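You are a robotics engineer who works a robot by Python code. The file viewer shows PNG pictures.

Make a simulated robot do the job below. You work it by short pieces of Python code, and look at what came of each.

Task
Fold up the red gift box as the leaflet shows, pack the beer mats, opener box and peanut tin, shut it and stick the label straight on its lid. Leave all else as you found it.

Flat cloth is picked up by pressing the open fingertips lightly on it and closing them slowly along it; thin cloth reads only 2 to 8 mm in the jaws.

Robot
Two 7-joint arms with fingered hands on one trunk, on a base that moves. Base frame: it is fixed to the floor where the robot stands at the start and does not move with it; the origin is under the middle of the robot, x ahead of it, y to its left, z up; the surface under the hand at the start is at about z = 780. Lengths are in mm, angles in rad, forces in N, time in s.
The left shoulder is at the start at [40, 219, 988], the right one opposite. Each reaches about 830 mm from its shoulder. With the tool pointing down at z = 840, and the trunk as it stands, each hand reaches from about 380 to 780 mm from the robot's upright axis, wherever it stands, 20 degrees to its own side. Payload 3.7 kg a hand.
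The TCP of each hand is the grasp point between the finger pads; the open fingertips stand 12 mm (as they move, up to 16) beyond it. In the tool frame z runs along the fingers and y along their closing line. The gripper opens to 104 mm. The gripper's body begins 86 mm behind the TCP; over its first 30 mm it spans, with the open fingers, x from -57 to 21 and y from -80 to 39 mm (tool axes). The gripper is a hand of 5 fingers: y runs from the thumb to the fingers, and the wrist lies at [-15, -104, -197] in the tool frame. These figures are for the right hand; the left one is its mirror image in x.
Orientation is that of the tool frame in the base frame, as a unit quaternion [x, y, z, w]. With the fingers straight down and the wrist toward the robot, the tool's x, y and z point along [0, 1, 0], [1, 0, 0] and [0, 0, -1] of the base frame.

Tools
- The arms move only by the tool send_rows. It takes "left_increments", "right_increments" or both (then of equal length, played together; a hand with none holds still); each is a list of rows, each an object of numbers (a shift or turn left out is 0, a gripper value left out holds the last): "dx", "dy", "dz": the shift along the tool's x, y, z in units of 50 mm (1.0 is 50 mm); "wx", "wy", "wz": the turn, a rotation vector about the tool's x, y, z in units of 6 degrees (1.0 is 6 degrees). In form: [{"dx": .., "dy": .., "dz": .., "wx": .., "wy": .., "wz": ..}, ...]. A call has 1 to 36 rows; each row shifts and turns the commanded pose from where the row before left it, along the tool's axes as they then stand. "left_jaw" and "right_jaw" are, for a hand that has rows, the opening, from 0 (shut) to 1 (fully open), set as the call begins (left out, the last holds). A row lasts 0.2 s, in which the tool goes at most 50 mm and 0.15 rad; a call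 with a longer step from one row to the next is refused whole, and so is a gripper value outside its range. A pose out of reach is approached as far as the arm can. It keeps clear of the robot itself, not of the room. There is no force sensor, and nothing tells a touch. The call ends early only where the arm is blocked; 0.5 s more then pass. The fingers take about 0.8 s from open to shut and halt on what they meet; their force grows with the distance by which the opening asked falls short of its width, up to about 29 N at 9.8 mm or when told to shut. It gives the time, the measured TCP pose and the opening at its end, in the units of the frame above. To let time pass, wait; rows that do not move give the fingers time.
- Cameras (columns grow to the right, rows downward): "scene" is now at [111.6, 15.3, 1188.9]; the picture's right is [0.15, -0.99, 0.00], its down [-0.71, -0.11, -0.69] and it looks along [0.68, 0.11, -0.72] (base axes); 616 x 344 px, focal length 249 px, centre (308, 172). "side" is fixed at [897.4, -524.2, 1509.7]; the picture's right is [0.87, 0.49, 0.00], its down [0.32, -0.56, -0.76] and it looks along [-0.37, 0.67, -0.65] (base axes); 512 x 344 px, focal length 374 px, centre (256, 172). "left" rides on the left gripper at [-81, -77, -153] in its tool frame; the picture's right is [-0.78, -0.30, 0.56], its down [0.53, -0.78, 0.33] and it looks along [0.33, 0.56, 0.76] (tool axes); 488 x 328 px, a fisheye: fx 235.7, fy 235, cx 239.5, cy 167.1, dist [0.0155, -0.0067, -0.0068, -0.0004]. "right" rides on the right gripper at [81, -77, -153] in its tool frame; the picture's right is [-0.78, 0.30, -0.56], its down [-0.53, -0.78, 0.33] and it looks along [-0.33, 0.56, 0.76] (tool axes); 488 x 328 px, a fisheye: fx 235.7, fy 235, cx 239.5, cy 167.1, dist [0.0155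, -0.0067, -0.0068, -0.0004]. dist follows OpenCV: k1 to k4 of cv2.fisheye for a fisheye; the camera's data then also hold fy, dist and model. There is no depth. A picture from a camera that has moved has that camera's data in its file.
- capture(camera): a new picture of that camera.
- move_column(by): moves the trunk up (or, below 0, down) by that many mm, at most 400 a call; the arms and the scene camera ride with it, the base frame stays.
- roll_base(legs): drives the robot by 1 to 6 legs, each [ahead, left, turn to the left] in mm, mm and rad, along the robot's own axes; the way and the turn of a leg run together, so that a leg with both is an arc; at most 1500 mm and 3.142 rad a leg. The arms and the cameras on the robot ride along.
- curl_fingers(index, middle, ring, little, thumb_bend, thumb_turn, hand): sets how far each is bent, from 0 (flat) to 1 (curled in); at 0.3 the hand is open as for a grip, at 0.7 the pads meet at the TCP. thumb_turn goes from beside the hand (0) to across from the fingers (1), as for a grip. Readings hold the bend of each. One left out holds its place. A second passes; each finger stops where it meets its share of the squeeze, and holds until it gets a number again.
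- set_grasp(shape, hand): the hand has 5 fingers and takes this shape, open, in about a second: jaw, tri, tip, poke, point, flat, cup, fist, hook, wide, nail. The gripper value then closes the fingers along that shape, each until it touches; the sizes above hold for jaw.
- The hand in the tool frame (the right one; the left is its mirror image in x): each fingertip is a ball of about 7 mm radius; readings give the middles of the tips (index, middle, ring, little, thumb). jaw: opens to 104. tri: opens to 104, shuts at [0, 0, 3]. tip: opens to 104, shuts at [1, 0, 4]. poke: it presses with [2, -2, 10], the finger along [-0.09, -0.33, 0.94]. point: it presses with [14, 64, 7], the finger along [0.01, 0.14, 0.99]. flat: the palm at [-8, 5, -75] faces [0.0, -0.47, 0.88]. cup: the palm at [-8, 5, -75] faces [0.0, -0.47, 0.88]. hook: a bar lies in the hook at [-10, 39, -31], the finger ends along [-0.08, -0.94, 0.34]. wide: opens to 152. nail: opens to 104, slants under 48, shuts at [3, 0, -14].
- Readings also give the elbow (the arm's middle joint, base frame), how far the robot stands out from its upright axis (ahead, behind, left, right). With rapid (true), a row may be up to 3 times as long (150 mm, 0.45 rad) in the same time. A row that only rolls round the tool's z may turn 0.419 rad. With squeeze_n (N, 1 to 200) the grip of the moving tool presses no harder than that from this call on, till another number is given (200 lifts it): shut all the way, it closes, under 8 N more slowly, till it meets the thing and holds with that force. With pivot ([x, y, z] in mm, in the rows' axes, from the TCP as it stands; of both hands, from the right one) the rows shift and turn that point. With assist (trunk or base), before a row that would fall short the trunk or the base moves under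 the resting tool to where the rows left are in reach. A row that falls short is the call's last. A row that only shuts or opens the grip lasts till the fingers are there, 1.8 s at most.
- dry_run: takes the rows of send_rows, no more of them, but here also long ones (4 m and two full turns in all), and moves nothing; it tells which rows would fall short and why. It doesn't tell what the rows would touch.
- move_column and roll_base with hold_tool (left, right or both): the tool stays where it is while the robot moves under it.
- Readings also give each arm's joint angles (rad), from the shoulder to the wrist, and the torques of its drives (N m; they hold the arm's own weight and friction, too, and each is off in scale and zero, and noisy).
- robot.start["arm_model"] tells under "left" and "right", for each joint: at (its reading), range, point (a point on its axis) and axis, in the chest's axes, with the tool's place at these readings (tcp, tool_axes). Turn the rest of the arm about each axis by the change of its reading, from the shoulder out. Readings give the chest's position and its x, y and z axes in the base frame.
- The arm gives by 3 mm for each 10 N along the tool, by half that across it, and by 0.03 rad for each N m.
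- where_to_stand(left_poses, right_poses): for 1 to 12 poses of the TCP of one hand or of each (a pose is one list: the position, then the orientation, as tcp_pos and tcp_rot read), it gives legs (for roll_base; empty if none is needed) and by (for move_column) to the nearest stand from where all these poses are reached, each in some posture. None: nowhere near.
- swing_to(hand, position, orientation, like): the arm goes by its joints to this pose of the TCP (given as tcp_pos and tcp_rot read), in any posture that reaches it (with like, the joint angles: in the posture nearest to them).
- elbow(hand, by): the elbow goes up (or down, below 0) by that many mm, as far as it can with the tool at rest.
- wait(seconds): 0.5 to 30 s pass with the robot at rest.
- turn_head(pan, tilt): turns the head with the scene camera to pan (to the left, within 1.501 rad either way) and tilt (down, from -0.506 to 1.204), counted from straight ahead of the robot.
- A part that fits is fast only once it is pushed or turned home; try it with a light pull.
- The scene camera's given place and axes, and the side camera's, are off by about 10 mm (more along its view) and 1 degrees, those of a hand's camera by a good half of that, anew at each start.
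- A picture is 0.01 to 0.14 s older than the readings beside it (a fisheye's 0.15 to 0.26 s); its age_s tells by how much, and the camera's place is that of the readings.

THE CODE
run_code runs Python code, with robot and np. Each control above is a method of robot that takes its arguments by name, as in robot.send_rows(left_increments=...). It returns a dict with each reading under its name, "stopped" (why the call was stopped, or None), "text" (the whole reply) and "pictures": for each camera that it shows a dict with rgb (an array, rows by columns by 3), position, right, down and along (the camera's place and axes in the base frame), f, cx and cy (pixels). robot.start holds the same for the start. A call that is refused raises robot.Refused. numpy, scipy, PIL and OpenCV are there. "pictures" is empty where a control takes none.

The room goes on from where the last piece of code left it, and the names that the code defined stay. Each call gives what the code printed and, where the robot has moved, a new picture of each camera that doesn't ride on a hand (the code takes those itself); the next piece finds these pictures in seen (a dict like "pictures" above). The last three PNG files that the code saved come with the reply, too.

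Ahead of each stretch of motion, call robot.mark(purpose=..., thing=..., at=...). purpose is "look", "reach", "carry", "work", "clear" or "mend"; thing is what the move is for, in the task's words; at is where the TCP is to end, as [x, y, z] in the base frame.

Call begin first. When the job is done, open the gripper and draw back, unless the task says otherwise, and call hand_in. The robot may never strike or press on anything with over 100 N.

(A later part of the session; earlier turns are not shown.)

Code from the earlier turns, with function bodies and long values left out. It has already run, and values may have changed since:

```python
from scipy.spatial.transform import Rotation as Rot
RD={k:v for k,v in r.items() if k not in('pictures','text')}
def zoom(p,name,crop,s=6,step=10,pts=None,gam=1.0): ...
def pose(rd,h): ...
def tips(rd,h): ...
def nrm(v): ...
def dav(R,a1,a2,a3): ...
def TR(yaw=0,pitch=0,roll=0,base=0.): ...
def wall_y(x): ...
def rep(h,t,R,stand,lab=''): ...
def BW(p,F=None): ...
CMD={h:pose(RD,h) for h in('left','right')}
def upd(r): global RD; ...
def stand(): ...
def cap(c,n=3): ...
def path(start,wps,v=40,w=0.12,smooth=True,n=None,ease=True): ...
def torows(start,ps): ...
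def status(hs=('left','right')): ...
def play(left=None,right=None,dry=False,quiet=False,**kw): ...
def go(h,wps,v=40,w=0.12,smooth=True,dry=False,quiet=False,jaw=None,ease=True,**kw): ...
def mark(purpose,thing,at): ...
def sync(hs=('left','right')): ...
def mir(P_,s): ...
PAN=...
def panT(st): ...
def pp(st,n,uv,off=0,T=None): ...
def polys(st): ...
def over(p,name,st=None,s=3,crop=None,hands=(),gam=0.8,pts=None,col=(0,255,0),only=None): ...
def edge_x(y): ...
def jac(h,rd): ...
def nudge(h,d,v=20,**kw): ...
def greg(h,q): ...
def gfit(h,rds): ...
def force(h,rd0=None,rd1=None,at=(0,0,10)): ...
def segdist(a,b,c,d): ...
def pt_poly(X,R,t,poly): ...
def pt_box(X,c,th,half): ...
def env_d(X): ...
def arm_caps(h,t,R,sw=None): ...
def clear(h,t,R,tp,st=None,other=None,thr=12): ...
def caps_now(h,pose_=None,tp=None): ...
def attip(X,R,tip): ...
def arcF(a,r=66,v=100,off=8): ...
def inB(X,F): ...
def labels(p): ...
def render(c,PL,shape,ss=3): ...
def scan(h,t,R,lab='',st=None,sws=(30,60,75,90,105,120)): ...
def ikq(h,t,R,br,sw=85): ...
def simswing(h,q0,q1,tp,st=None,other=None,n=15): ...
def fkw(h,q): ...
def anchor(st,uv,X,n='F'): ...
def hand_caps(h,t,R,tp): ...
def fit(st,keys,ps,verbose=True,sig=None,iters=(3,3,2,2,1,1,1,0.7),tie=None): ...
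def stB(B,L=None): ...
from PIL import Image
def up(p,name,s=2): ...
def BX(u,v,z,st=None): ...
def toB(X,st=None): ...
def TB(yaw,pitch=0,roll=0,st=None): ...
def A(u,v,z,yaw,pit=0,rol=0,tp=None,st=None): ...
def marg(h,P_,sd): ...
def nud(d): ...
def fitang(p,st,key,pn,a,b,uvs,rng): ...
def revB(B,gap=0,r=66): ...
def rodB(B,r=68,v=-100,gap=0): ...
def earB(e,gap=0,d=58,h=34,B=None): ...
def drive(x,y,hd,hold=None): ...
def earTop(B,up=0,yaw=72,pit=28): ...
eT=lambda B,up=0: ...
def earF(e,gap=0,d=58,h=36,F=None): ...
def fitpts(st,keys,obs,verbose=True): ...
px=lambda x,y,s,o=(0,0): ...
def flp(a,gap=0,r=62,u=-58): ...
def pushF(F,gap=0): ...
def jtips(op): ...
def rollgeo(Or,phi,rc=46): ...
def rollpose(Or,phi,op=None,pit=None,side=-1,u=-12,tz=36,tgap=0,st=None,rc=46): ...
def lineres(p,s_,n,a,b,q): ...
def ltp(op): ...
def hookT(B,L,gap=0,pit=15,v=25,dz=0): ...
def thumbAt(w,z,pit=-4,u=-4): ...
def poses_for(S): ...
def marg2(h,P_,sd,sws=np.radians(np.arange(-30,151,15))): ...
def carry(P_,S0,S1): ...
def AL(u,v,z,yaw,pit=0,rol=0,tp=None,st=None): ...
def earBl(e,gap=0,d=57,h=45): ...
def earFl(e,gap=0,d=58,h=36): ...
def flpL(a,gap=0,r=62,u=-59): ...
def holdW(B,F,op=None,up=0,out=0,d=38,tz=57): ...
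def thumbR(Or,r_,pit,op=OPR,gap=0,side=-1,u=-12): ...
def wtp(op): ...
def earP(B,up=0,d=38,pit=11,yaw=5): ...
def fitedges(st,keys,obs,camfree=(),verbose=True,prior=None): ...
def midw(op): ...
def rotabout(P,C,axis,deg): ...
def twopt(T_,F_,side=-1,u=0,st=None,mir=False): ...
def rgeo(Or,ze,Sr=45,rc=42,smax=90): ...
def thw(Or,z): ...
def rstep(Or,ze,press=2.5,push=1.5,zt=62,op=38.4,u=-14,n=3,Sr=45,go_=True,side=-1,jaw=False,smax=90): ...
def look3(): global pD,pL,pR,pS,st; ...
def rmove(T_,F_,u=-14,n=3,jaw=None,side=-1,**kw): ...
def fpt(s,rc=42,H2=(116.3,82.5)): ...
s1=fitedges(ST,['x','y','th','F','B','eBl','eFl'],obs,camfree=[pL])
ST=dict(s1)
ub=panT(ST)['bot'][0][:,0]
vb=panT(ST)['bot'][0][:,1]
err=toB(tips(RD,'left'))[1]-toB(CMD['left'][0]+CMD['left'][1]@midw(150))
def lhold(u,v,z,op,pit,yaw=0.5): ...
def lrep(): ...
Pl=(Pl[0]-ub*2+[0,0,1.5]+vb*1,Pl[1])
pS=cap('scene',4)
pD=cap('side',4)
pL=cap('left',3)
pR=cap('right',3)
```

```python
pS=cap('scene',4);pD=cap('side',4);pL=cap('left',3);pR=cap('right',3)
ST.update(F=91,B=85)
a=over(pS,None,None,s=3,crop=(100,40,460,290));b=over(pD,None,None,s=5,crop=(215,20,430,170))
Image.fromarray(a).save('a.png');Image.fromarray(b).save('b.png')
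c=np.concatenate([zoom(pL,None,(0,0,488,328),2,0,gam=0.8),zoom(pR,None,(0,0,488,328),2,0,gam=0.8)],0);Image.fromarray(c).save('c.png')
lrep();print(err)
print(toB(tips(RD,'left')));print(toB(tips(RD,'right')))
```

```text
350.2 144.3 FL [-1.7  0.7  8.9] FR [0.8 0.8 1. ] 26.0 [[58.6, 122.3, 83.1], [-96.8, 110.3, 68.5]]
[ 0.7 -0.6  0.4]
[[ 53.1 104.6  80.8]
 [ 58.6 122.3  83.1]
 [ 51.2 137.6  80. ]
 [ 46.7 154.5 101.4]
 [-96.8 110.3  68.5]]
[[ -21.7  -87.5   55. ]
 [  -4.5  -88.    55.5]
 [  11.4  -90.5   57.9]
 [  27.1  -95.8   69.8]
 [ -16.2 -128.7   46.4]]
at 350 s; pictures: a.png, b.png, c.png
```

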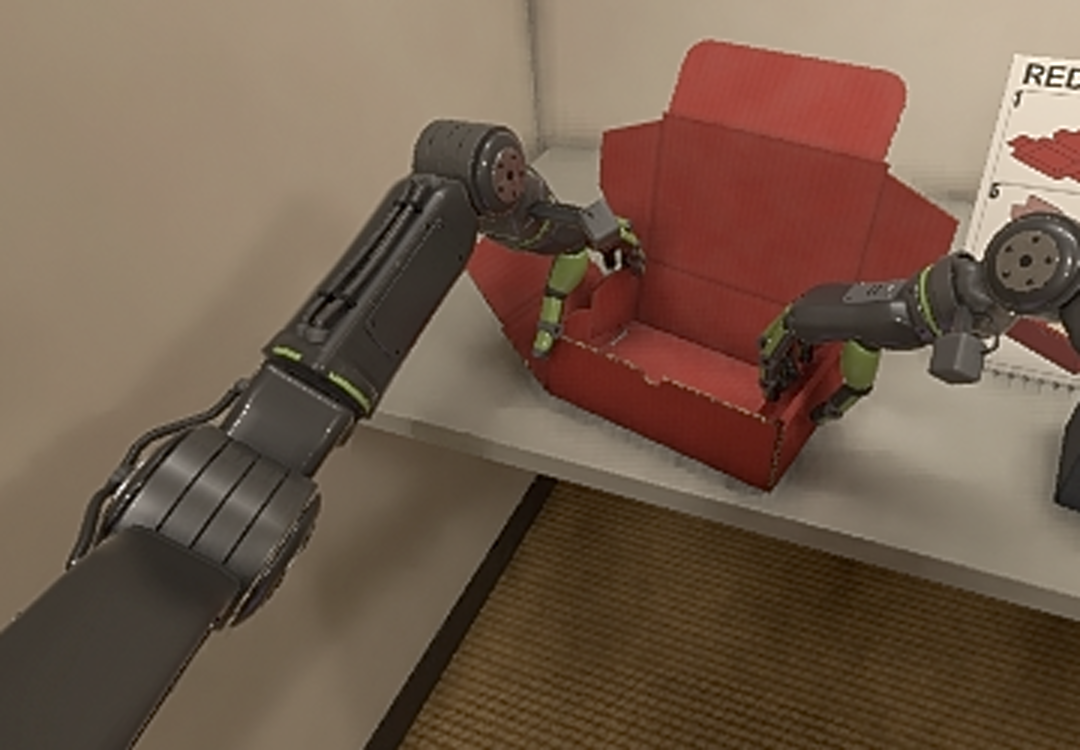

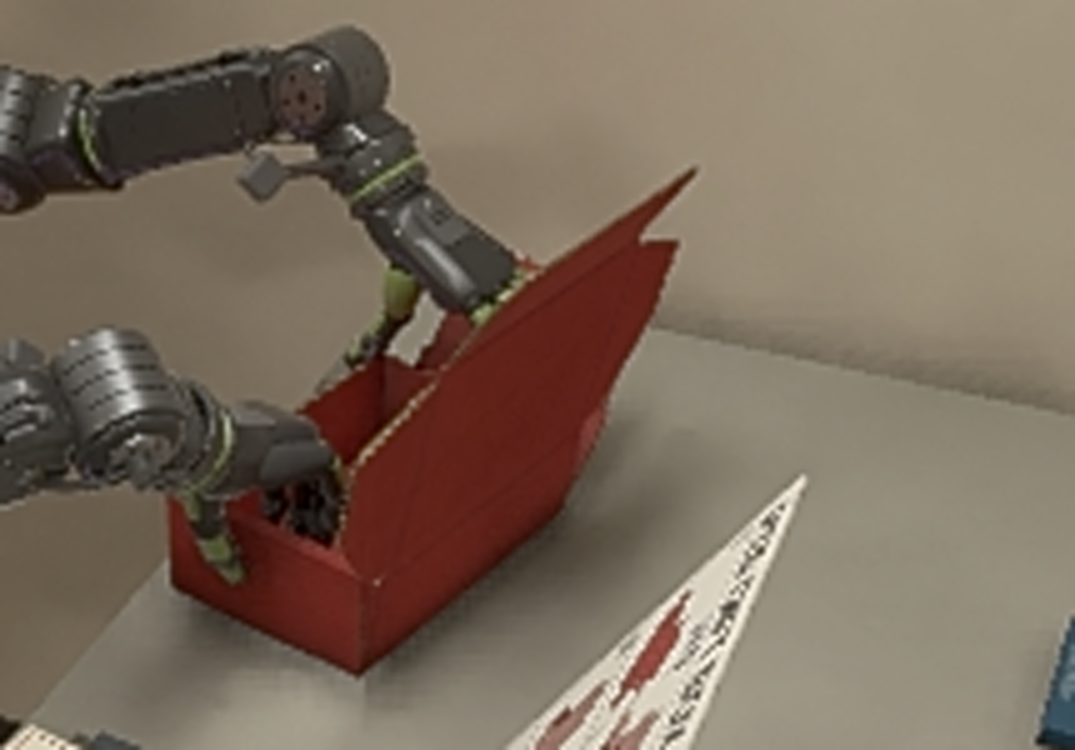

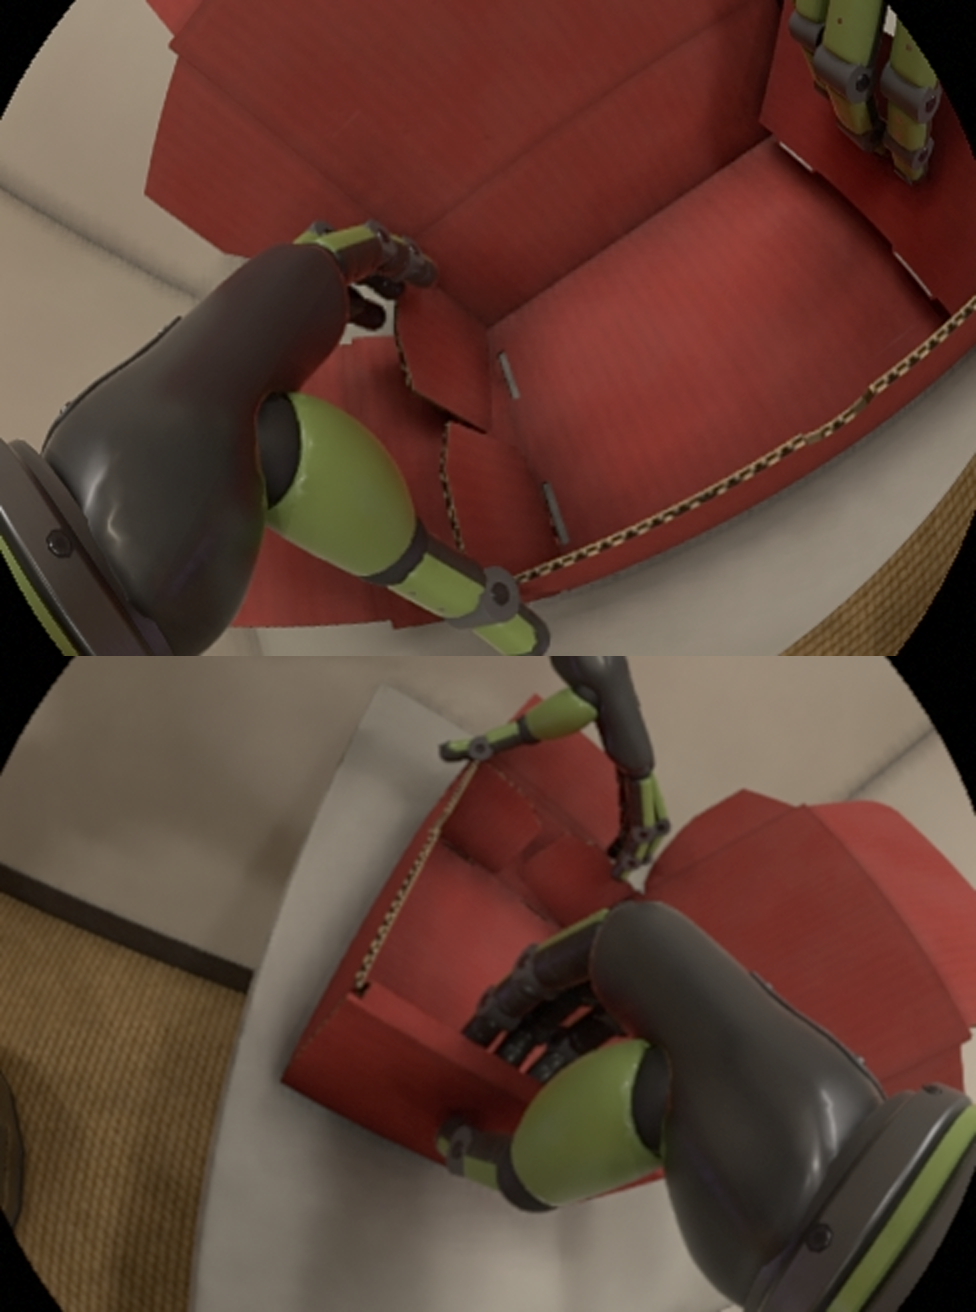

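```python
a=over(pL,None,None,s=6,crop=(150,100,320,310),gam=0.7)
b=over(pL,None,ST,s=6,crop=(150,100,320,310),gam=0.7,hands=('left',))
Image.fromarray(np.concatenate([a,b],1)).save('a.png')
zoom(pL,'b.png',(330,0,488,200),6,10,gam=0.6)
zoom(pR,'c.png',(200,0,380,170),6,10,gam=0.6)
print(RD['left_fingertips']); print({k:v for k,v in RD.items() if 'bend' in k or 'curl' in k or 'finger' in k})
```

```text
[[-6.3, 73.0, -8.5], [11.3, 78.8, -10.2], [26.7, 71.3, -7.7], [43.7, 68.7, -29.3], [0.3, -77.4, -8.9]]
{'left_bend': [0.22, 0.19, 0.21, 0.13, 0.0, 1.0], 'left_fingertips': [[-6.3, 73.0, -8.5], [11.3, 78.8, -10.2], [26.7, 71.3, -7.7], [43.7, 68.7, -29.3], [0.3, -77.4, -8.9]], 'right_bend': [0.6, 0.6, 0.62, 0.65, 0.59, 1.0], 'right_fingertips': [[6.3, 19.8, 4.1], [-10.9, 19.7, 3.5], [-26.8, 18.0, 0.7], [-42.5, 15.6, -12.1], [0.2, -22.2, 3.6]]}
at 350 s; pictures: b.png, c.png
```

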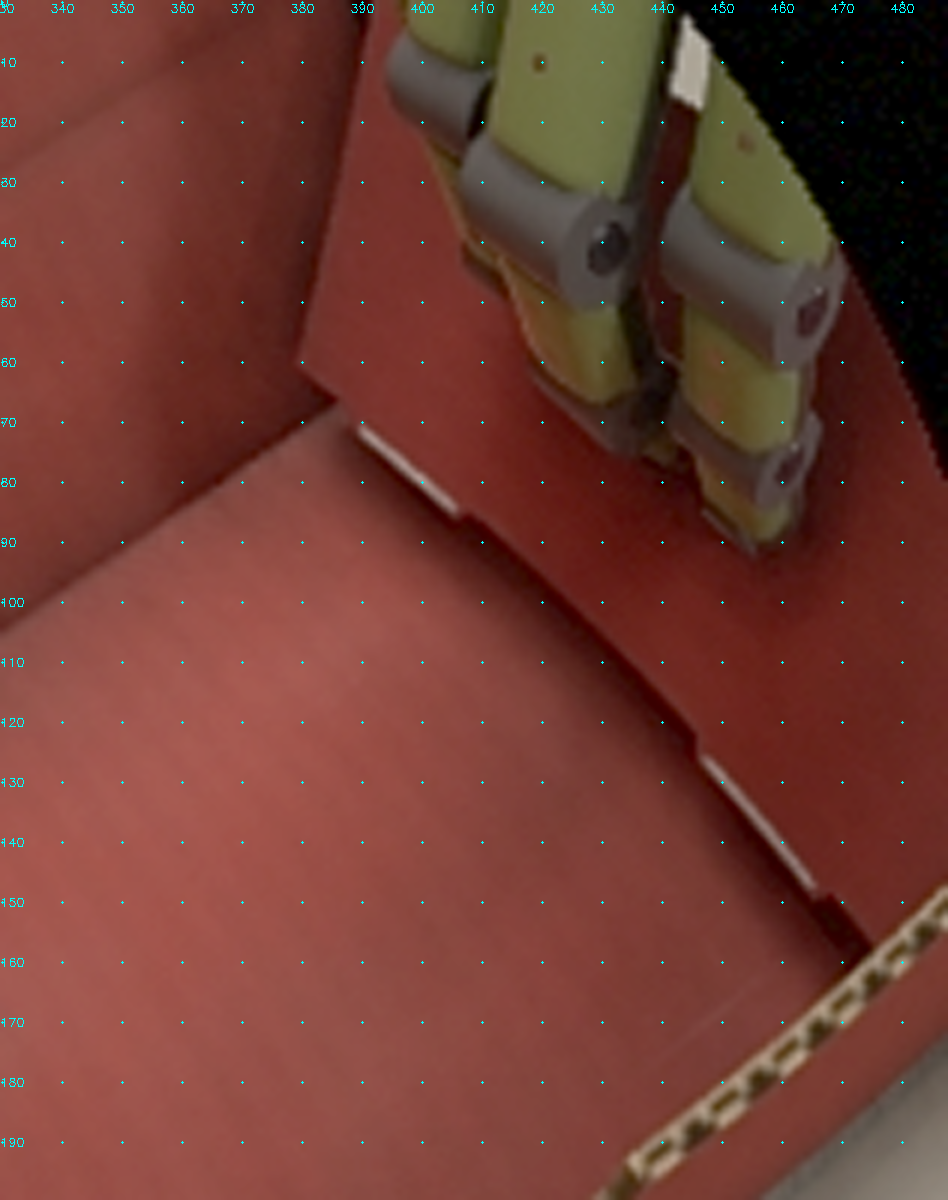

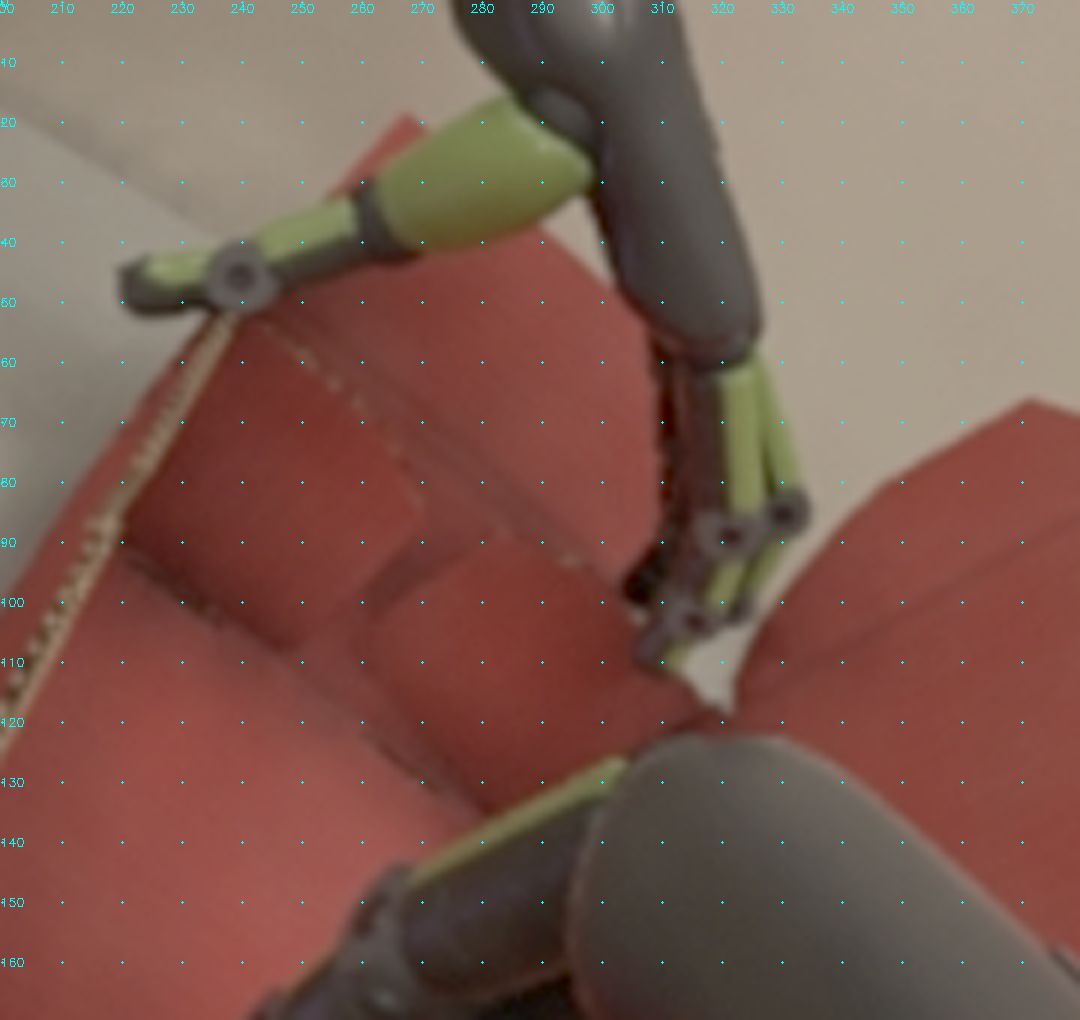

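```python
mark('work','red gift box: back wall upright',CMD['left'][0]+[-2,0,2])
ub=BX(1,0,0)-BX(0,0,0);vb=BX(0,1,0)-BX(0,0,0)
C=BX(-78,110,78)
P=rotabout(CMD['left'],C,vb,-1.5)
print(toB(P[0])-toB(CMD['left'][0]))
P=(P[0]-2*ub,P[1])
play(left=path(CMD['left'],[P],n=3)+[P],quiet=True);lrep();print(RD['left_fingertips'],RD['left_bend'])
pL=cap('left',3);zoom(pL,'a.png',(150,100,330,310),5,10,gam=0.7)
```

```text
[0.5 0.  1.5]
351.1 144.2 FL [-1.7 -0.   7.4] FR [0.1 1.3 0.7] 26.0 [[57.3, 120.9, 82.0], [-98.1, 108.7, 66.2]]
[[-6.3, 73.0, -8.5], [11.3, 78.8, -10.2], [26.7, 71.3, -7.7], [43.7, 68.7, -29.3], [0.5, -77.5, -9.9]] [0.22, 0.18, 0.21, 0.13, 0.0, 1.0]
at 351 s; pictures: scene, side, a.png
```

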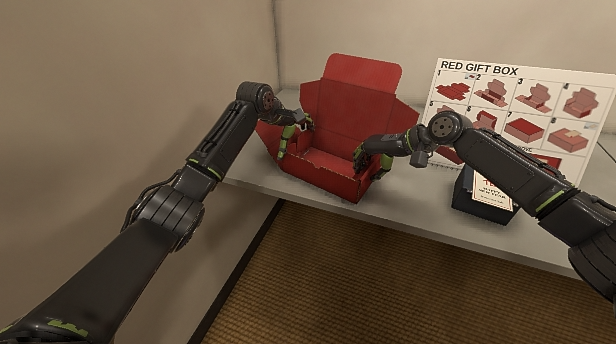

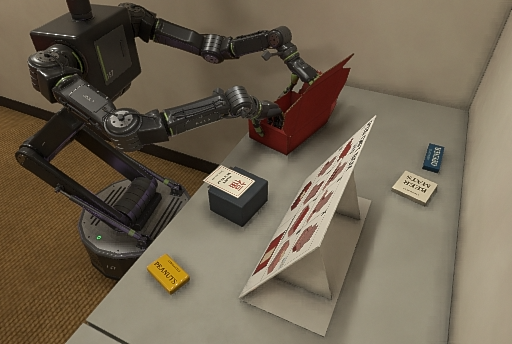

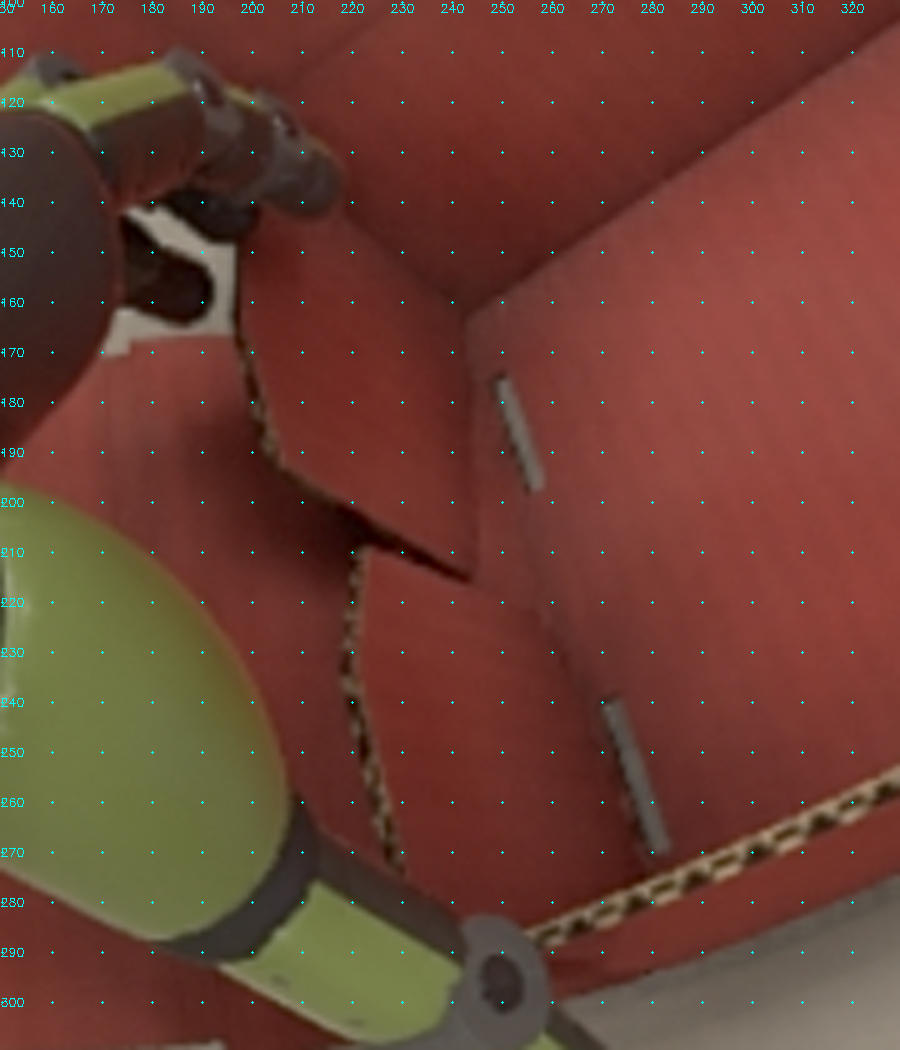

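```python
r=upd(robot.curl_fingers(middle=0.235,hand='left'));lrep();print(RD['left_fingertips'],RD['left_bend'])
pL=cap('left',3);zoom(pL,'a.png',(150,100,330,310),5,10,gam=0.7)
```

```text
351.9 135.7 FL [-1.4  0.1  7.6] FR [0.  0.5 1.5] 26.0 [[57.7, 120.7, 81.4], [-98.0, 108.7, 66.3]]
[[-6.3, 73.0, -8.5], [11.1, 79.0, -8.8], [26.7, 71.3, -7.7], [43.7, 68.7, -29.3], [0.5, -77.5, -9.9]] [0.22, 0.18, 0.21, 0.13, 0.0, 1.0]
at 352 s; pictures: scene, side, a.png
```

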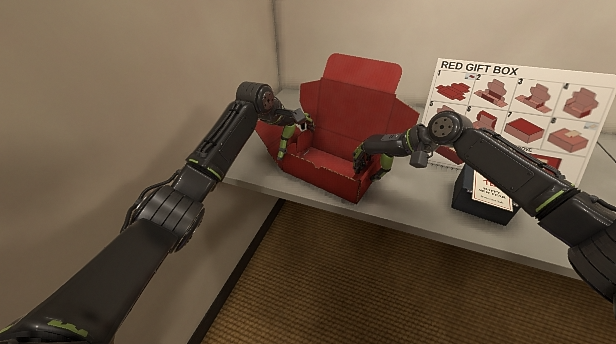

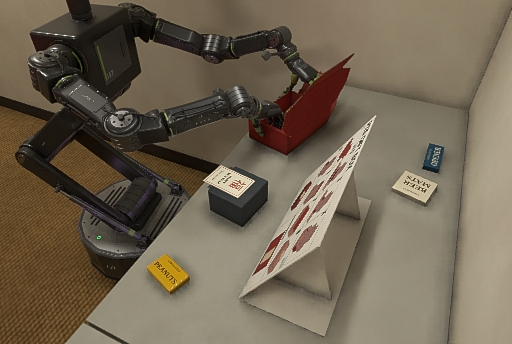

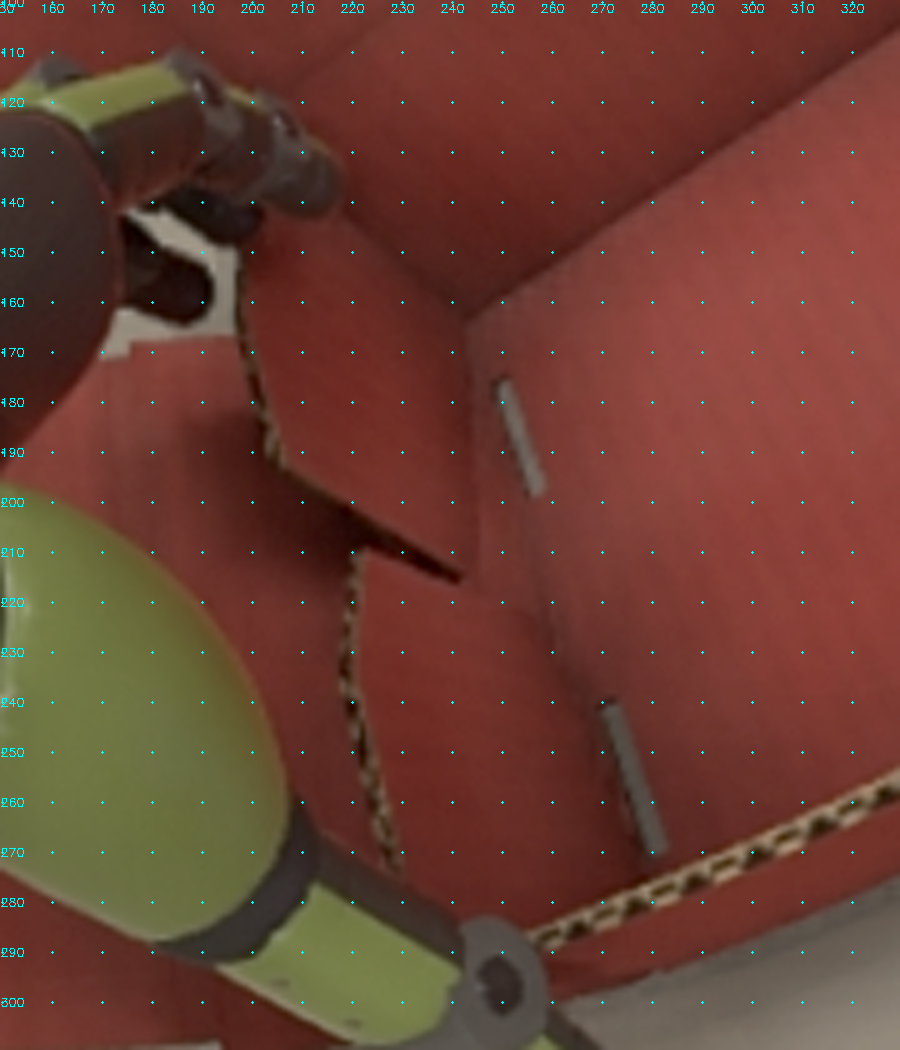

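```python
P=rotabout(CMD['left'],C,vb,-0.8)
play(left=[P],quiet=True,squeeze_n=25);lrep();print(RD['left_fingertips'],RD['left_bend'])
r=upd(robot.curl_fingers(middle=0.23,hand='left'));lrep();print(RD['left_fingertips'],RD['left_bend'])
pL=cap('left',3);zoom(pL,'a.png',(150,100,330,310),5,10,gam=0.7)
```

```text
352.3 135.8 FL [-1.2 -0.   6.5] FR [0.1 0.9 1.1] 26.0 [[57.2, 120.5, 82.0], [-98.4, 108.5, 65.8]]
[[-6.3, 73.0, -8.5], [11.1, 79.0, -8.8], [26.7, 71.3, -7.7], [43.7, 68.7, -29.3], [0.5, -77.5, -9.9]] [0.22, 0.19, 0.21, 0.13, 0.0, 1.0]
353.1 135.6 FL [-1.8  0.2  9.1] FR [0.5 0.6 1.2] 26.0 [[58.0, 120.4, 82.8], [-97.3, 108.2, 67.6]]
[[-6.3, 73.0, -8.5], [11.5, 78.6, -5.1], [26.7, 71.3, -7.7], [43.7, 68.7, -29.3], [0.5, -77.5, -9.9]] [0.22, 0.19, 0.21, 0.13, 0.0, 1.0]
at 353 s; pictures: scene, side, a.png
```

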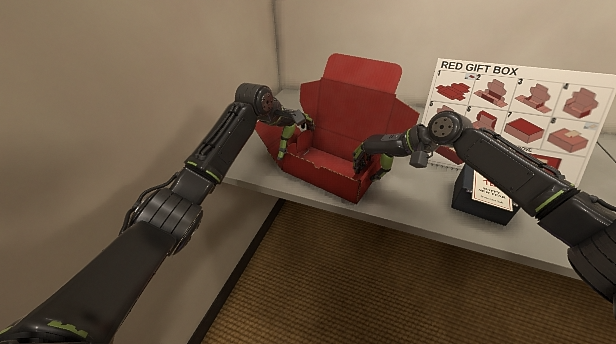

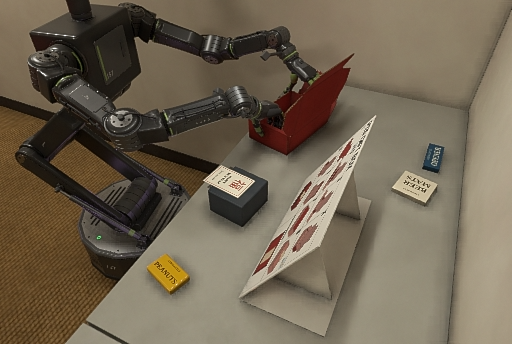

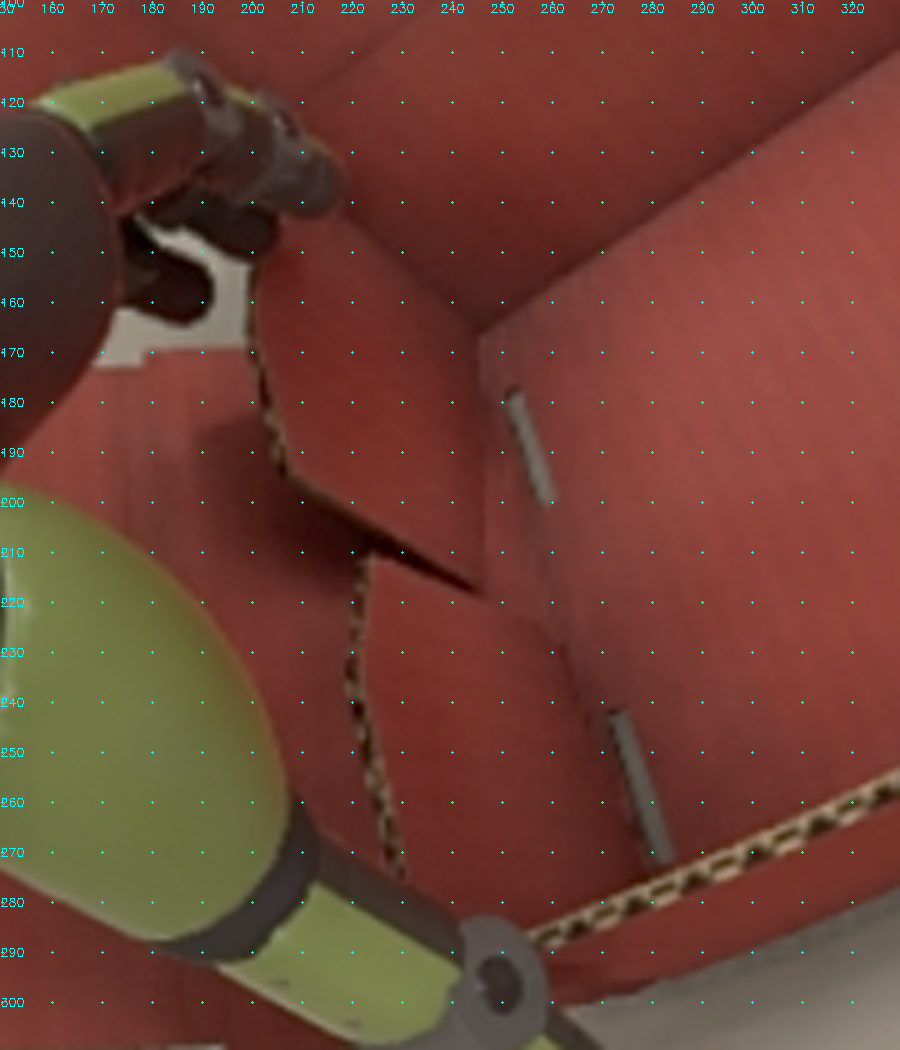

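```python
pD0=cap('side',4)
rmove((128.5,46),fpt(50,40),n=1,jaw=True)
lrep()
P=rotabout(CMD['left'],C,vb,-0.8)
play(left=[P],quiet=True,squeeze_n=200);lrep()
r=upd(robot.curl_fingers(middle=0.24,hand='left'));lrep();print(RD['left_fingertips'],RD['left_bend'])
pL=cap('left',3);zoom(pL,'a.png',(150,100,330,310),5,10,gam=0.7)
pD=cap('side',4)
Image.fromarray(np.concatenate([zoom(p,None,(240,40,370,165),4,10,gam=0.7) for p in (pD0,pD)],1)).save('b.png')
```

```text
cmd (128.5, 46) (np.float64(84.1), np.float64(57.3)) op 31 pit 14 | w 30.1 FR [0.5 0.7 1.6] FL [-1.1  0.   8.7] [[-2.1, -84.7, 55.3], [-13.8, -131.0, 45.6]]
354.4 135.6 FL [-1.1  0.   8.7] FR [0.5 0.7 1.6] 30.1 [[58.1, 120.4, 82.7], [-97.2, 108.2, 67.5]]
355.0 135.8 FL [-0.7 -0.2  7. ] FR [0.6 1.2 1.2] 29.9 [[57.8, 120.6, 83.2], [-97.4, 107.1, 66.7]]
356.0 135.1 FL [-1.5  0.3 10.2] FR [0.8 0.5 1.6] 29.8 [[56.8, 120.6, 81.3], [-96.1, 108.9, 67.6]]
[[-6.3, 73.0, -8.5], [10.5, 76.9, -0.4], [26.7, 71.3, -7.7], [43.7, 68.7, -29.3], [-0.2, -76.4, -9.8]] [0.22, 0.2, 0.21, 0.13, 0.0, 1.0]
at 356 s; pictures: scene, side, a.png, b.png
```

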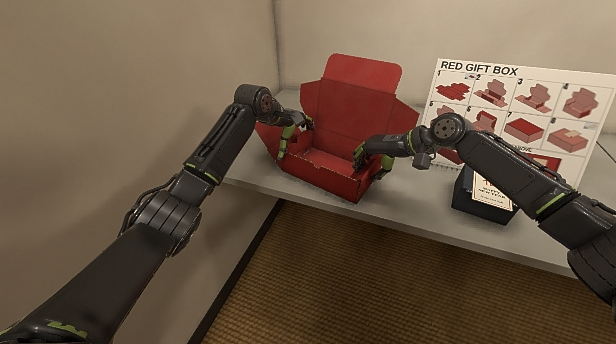

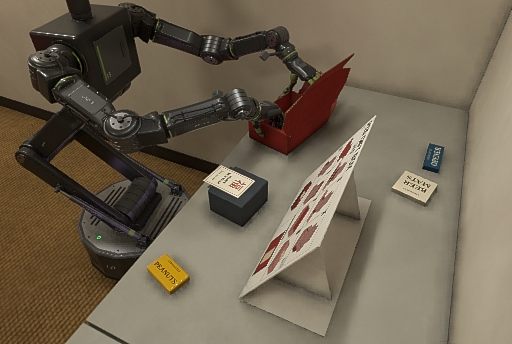

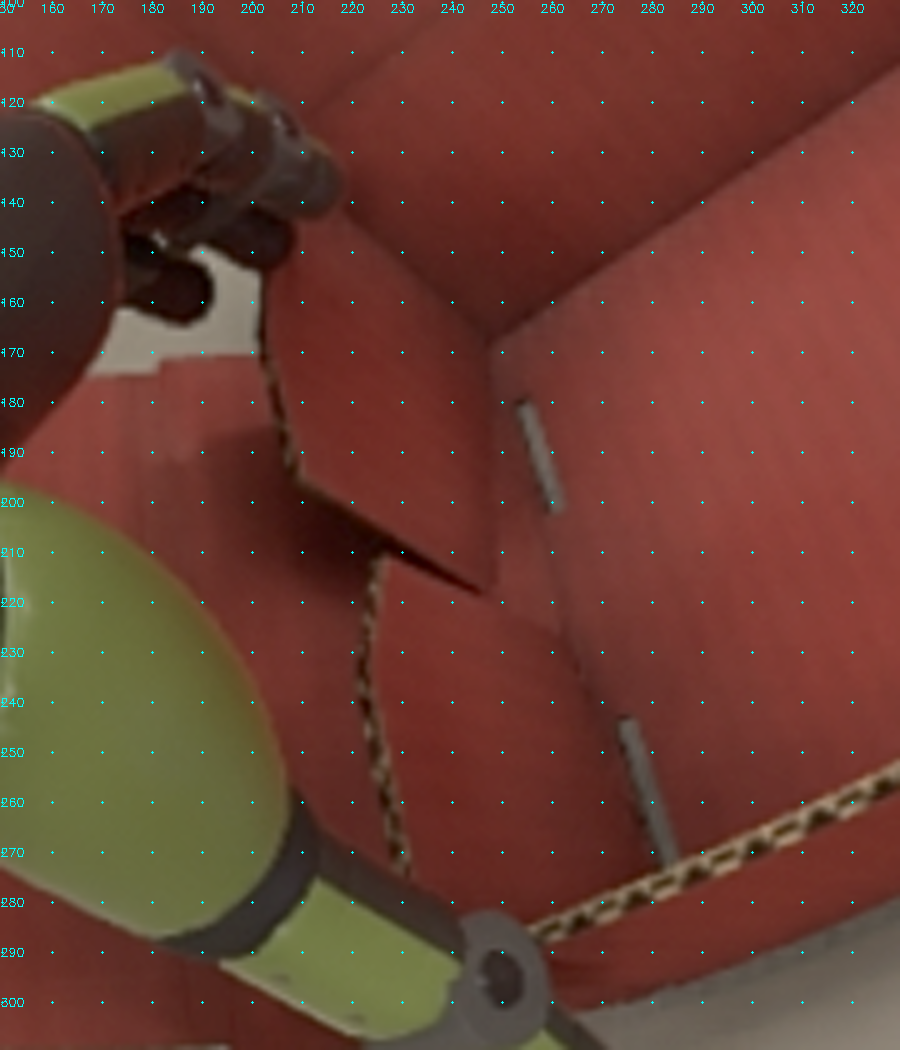

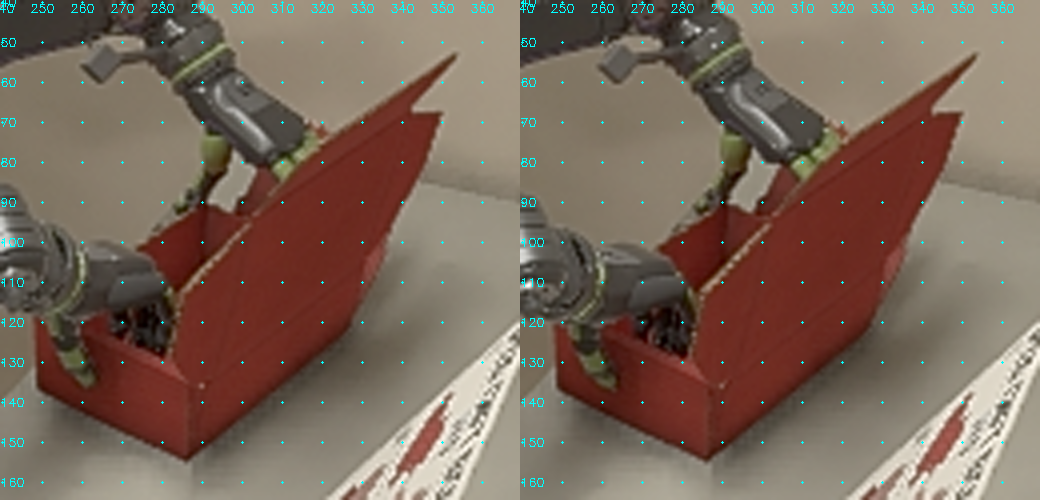

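```python
pL=cap('left',5);pR=cap('right',5)
print({k:(v if k in('bottom','B','eBl','Ir','Or','Sr') else None) for k,v in PAN.items()})
zoom(pL,'a.png',(190,90,340,290),6,10,gam=0.55)
over(pL,'b.png',ST,s=3,crop=(60,0,488,328),gam=0.6,only=['bottom','B','eBl','eFl','F','Ir','L','Dl','0'])
zoom(pL,'c.png',(300,0,488,240),5,10,gam=0.55)
```

```text
{'bot': None, 'F': None, 'B': ('bot', (76.5, 0), (1, 0), [(76.5, -117), (153, -117), (153, 117), (76.5, 117)]), 'L': None, 'T': None, 'eFl': None, 'eBl': ('B', (0, 117), (0, 1), [(79, 117), (80, 190), (139, 190), (151, 166), (152.5, 117)]), 'Dl': None, 'Ol': None, 'Sl': None, 'Il': None, 'eFr': None, 'eBr': None, 'Dr': None, 'Or': ('bot', (0, -120.3), (0, -1), [(-76.5, -120.3), (-76.5, -198), (76.5, -198), (76.5, -120.3)]), 'Sr': ('Or', (0, -198), (0, -1), [(-74, -198), (-74, -204), (74, -204), (74, -198)]), 'Ir': ('Sr', (0, -204), (0, -1), [(-74, -204), (-71, -279), (71, -279), (74, -204)])}
at 356 s; pictures: a.png, b.png, c.png
```

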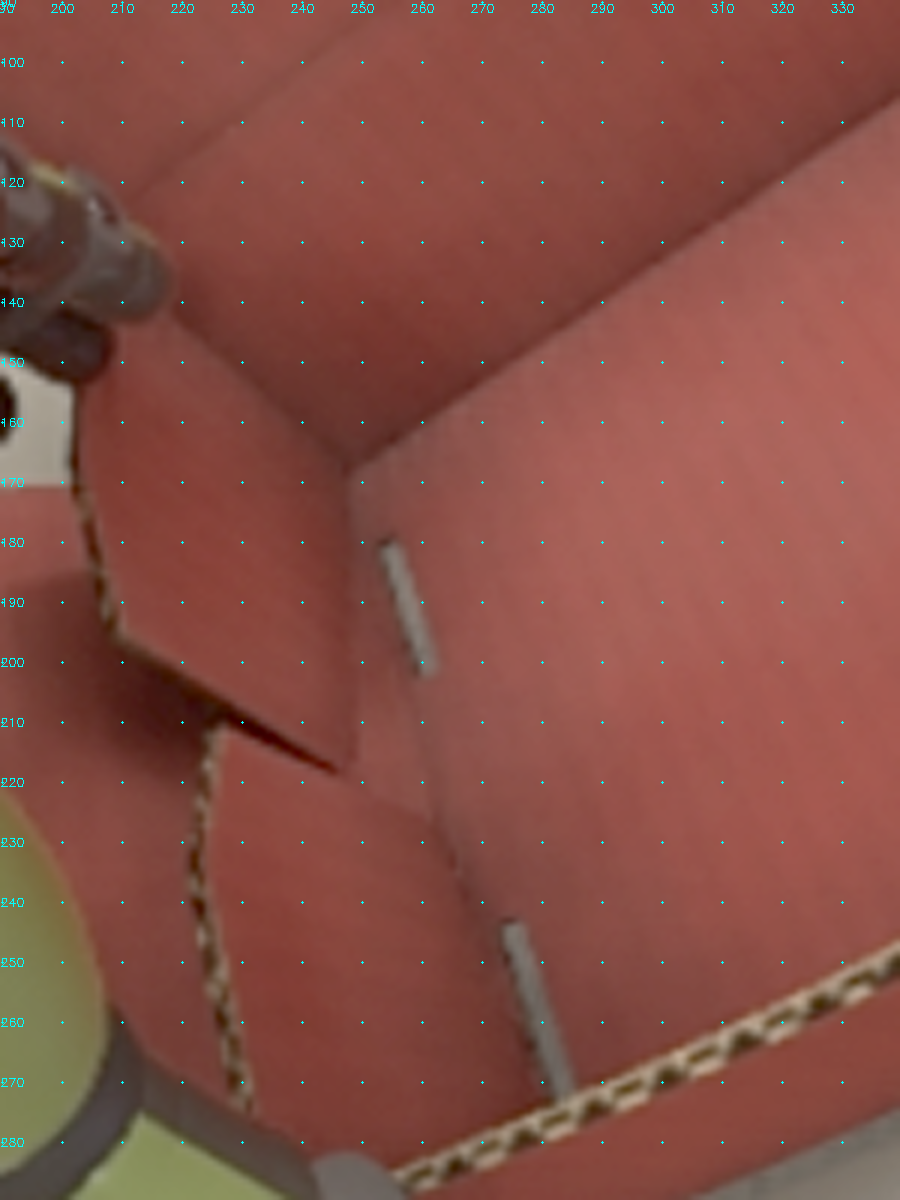

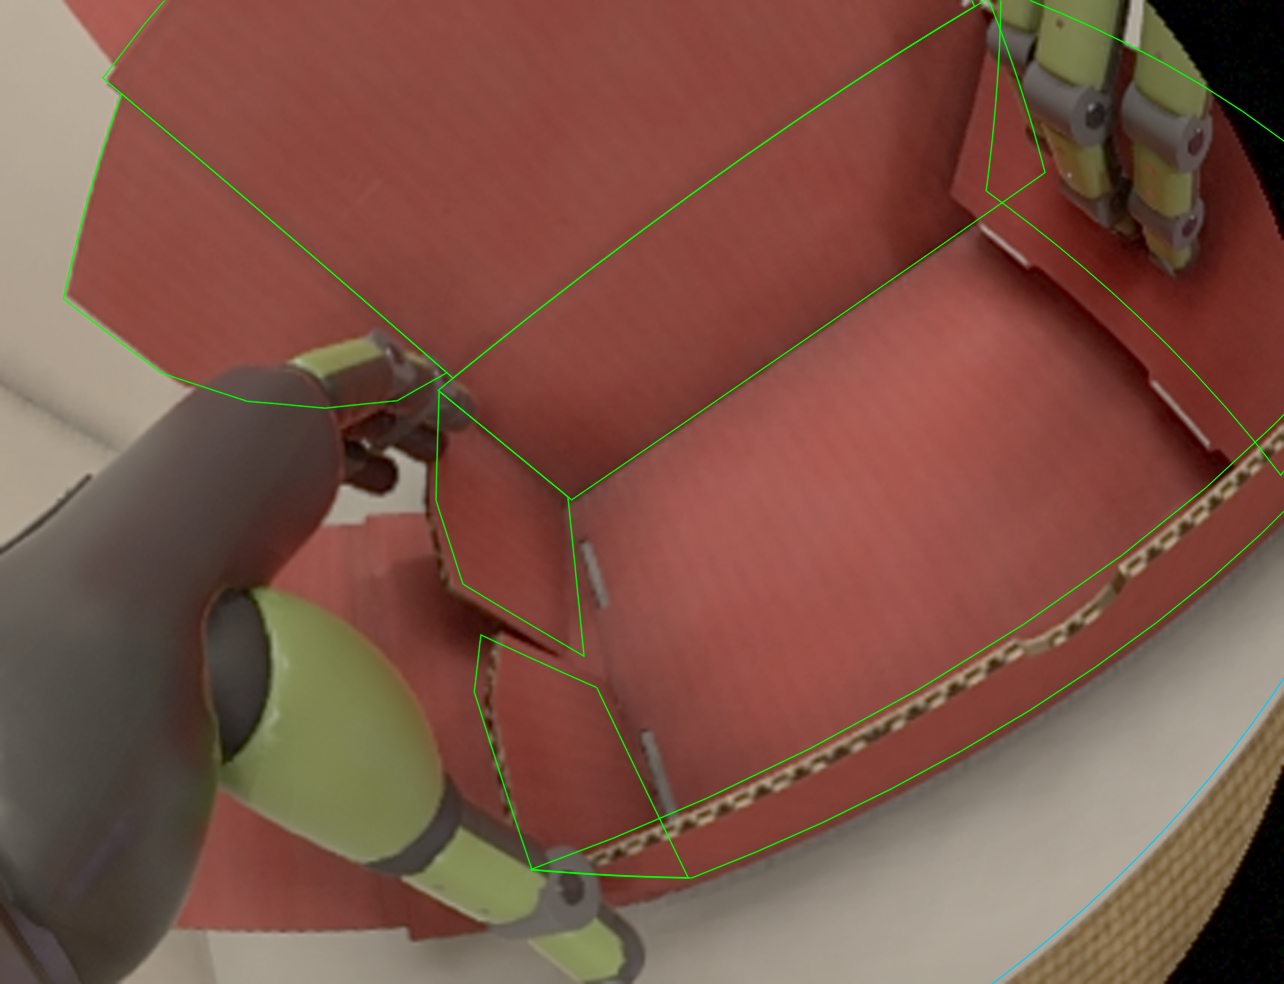

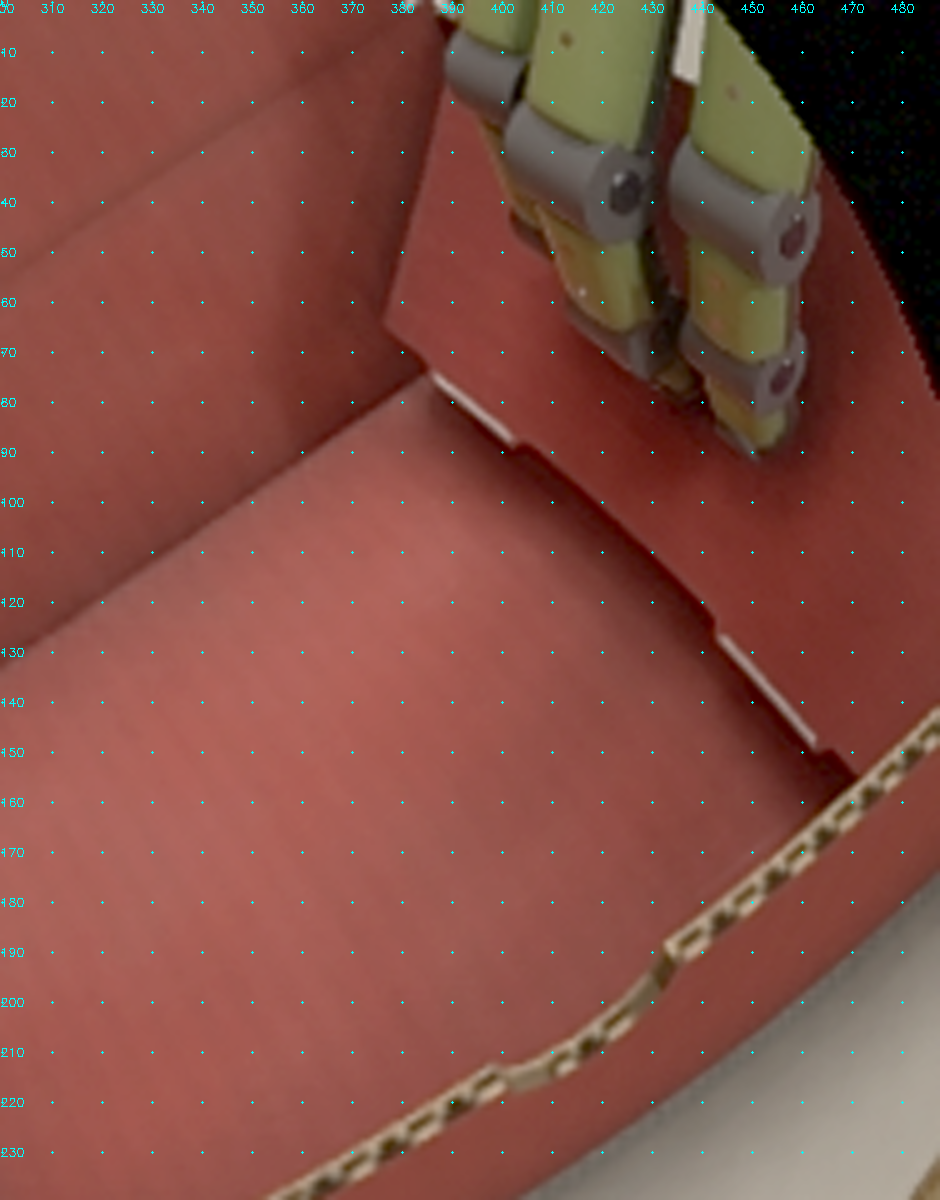

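```python
print(toB(CMD['left'][0]),toB(pose(RD,'left')[0]))
Rb=TB(0,0).T
def ang(R): 
    Q=Rot.from_euler('z',-ST['th'],degrees=True).as_matrix()@R; return np.round(np.degrees([np.arctan2(Q[1,1],Q[0,1]),np.arcsin(Q[2,1]),np.arcsin(Q[2,0])]),1)
print(ang(CMD['left'][1]),ang(pose(RD,'left')[1]))
P=lhold(48,120.5,75.5,128,5);print(toB(P[0]),ang(P[1]))
for o in (152,140,128,116): print(o,midw(o),np.round(wtp(o),1).tolist())
print(toB(P[0]+P[1]@np.array(wtp(128)[4])))
```

```text
[-20.7 108.6  62.1] [-19.1 109.6  69.4]
[0.5 7.6 0. ] [0.4 8.7 0.3]
[-23.4 109.   65.8] [0.5 5.  0. ]
152 [ 11.5  82.5 -12.3] [[-5.5, 81.7, -13.5], [11.7, 83.4, -13.0], [28.4, 83.8, -17.0], [46.0, 77.0, -36.0], [0.5, -84.6, -15.0]]
140 [11.5        77.08333333 -7.91666667] [[-5.6, 76.0, -9.4], [11.5, 77.3, -8.8], [28.3, 77.8, -12.8], [45.2, 72.0, -31.8], [0.4, -78.4, -10.8]]
128 [11.5        71.41666667 -3.58333333] [[-5.8, 70.4, -5.2], [11.4, 71.2, -4.5], [28.2, 71.9, -8.5], [44.5, 67.0, -27.5], [0.2, -72.3, -6.5]]
116 [11.5        65.33333333  0.83333333] [[-5.9, 64.7, -1.1], [11.2, 65.1, -0.2], [28.1, 66.0, -4.2], [43.8, 62.0, -23.2], [0.1, -66.2, -2.2]]
[-96.  108.6  66.1]
at 356 s; pictures: none, as the robot has not moved
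```

```python
P=lhold(48,120.5,74,128,5.7)
play(left=path(CMD['left'],[P],n=2),quiet=True,left_jaw=129/152,squeeze_n=200);lrep();print(RD['left_fingertips'],RD['left_bend'])
pL=cap('left',3);over(pL,'a.png',ST,s=3,crop=(60,0,488,328),gam=0.6,only=['B','eBl','eFl','F','L','Dl'])
pD=cap('side',4)
Image.fromarray(np.concatenate([zoom(p,None,(240,40,370,165),4,10,gam=0.7) for p in (pD0,pD)],1)).save('b.png')
```

```text
357.0 130.6 FL [ 0.1 -0.8  6.4] FR [0.  0.3 1.3] 29.9 [[50.7, 117.8, 81.6], [-88.2, 108.0, 63.3]]
[[-6.0, 66.2, -2.3], [9.1, 74.1, -5.0], [27.0, 71.9, -6.8], [43.8, 68.2, -28.5], [-0.2, -66.0, -2.7]] [0.28, 0.22, 0.22, 0.15, 0.01, 1.0]
at 357 s; pictures: scene, side, a.png, b.png
```

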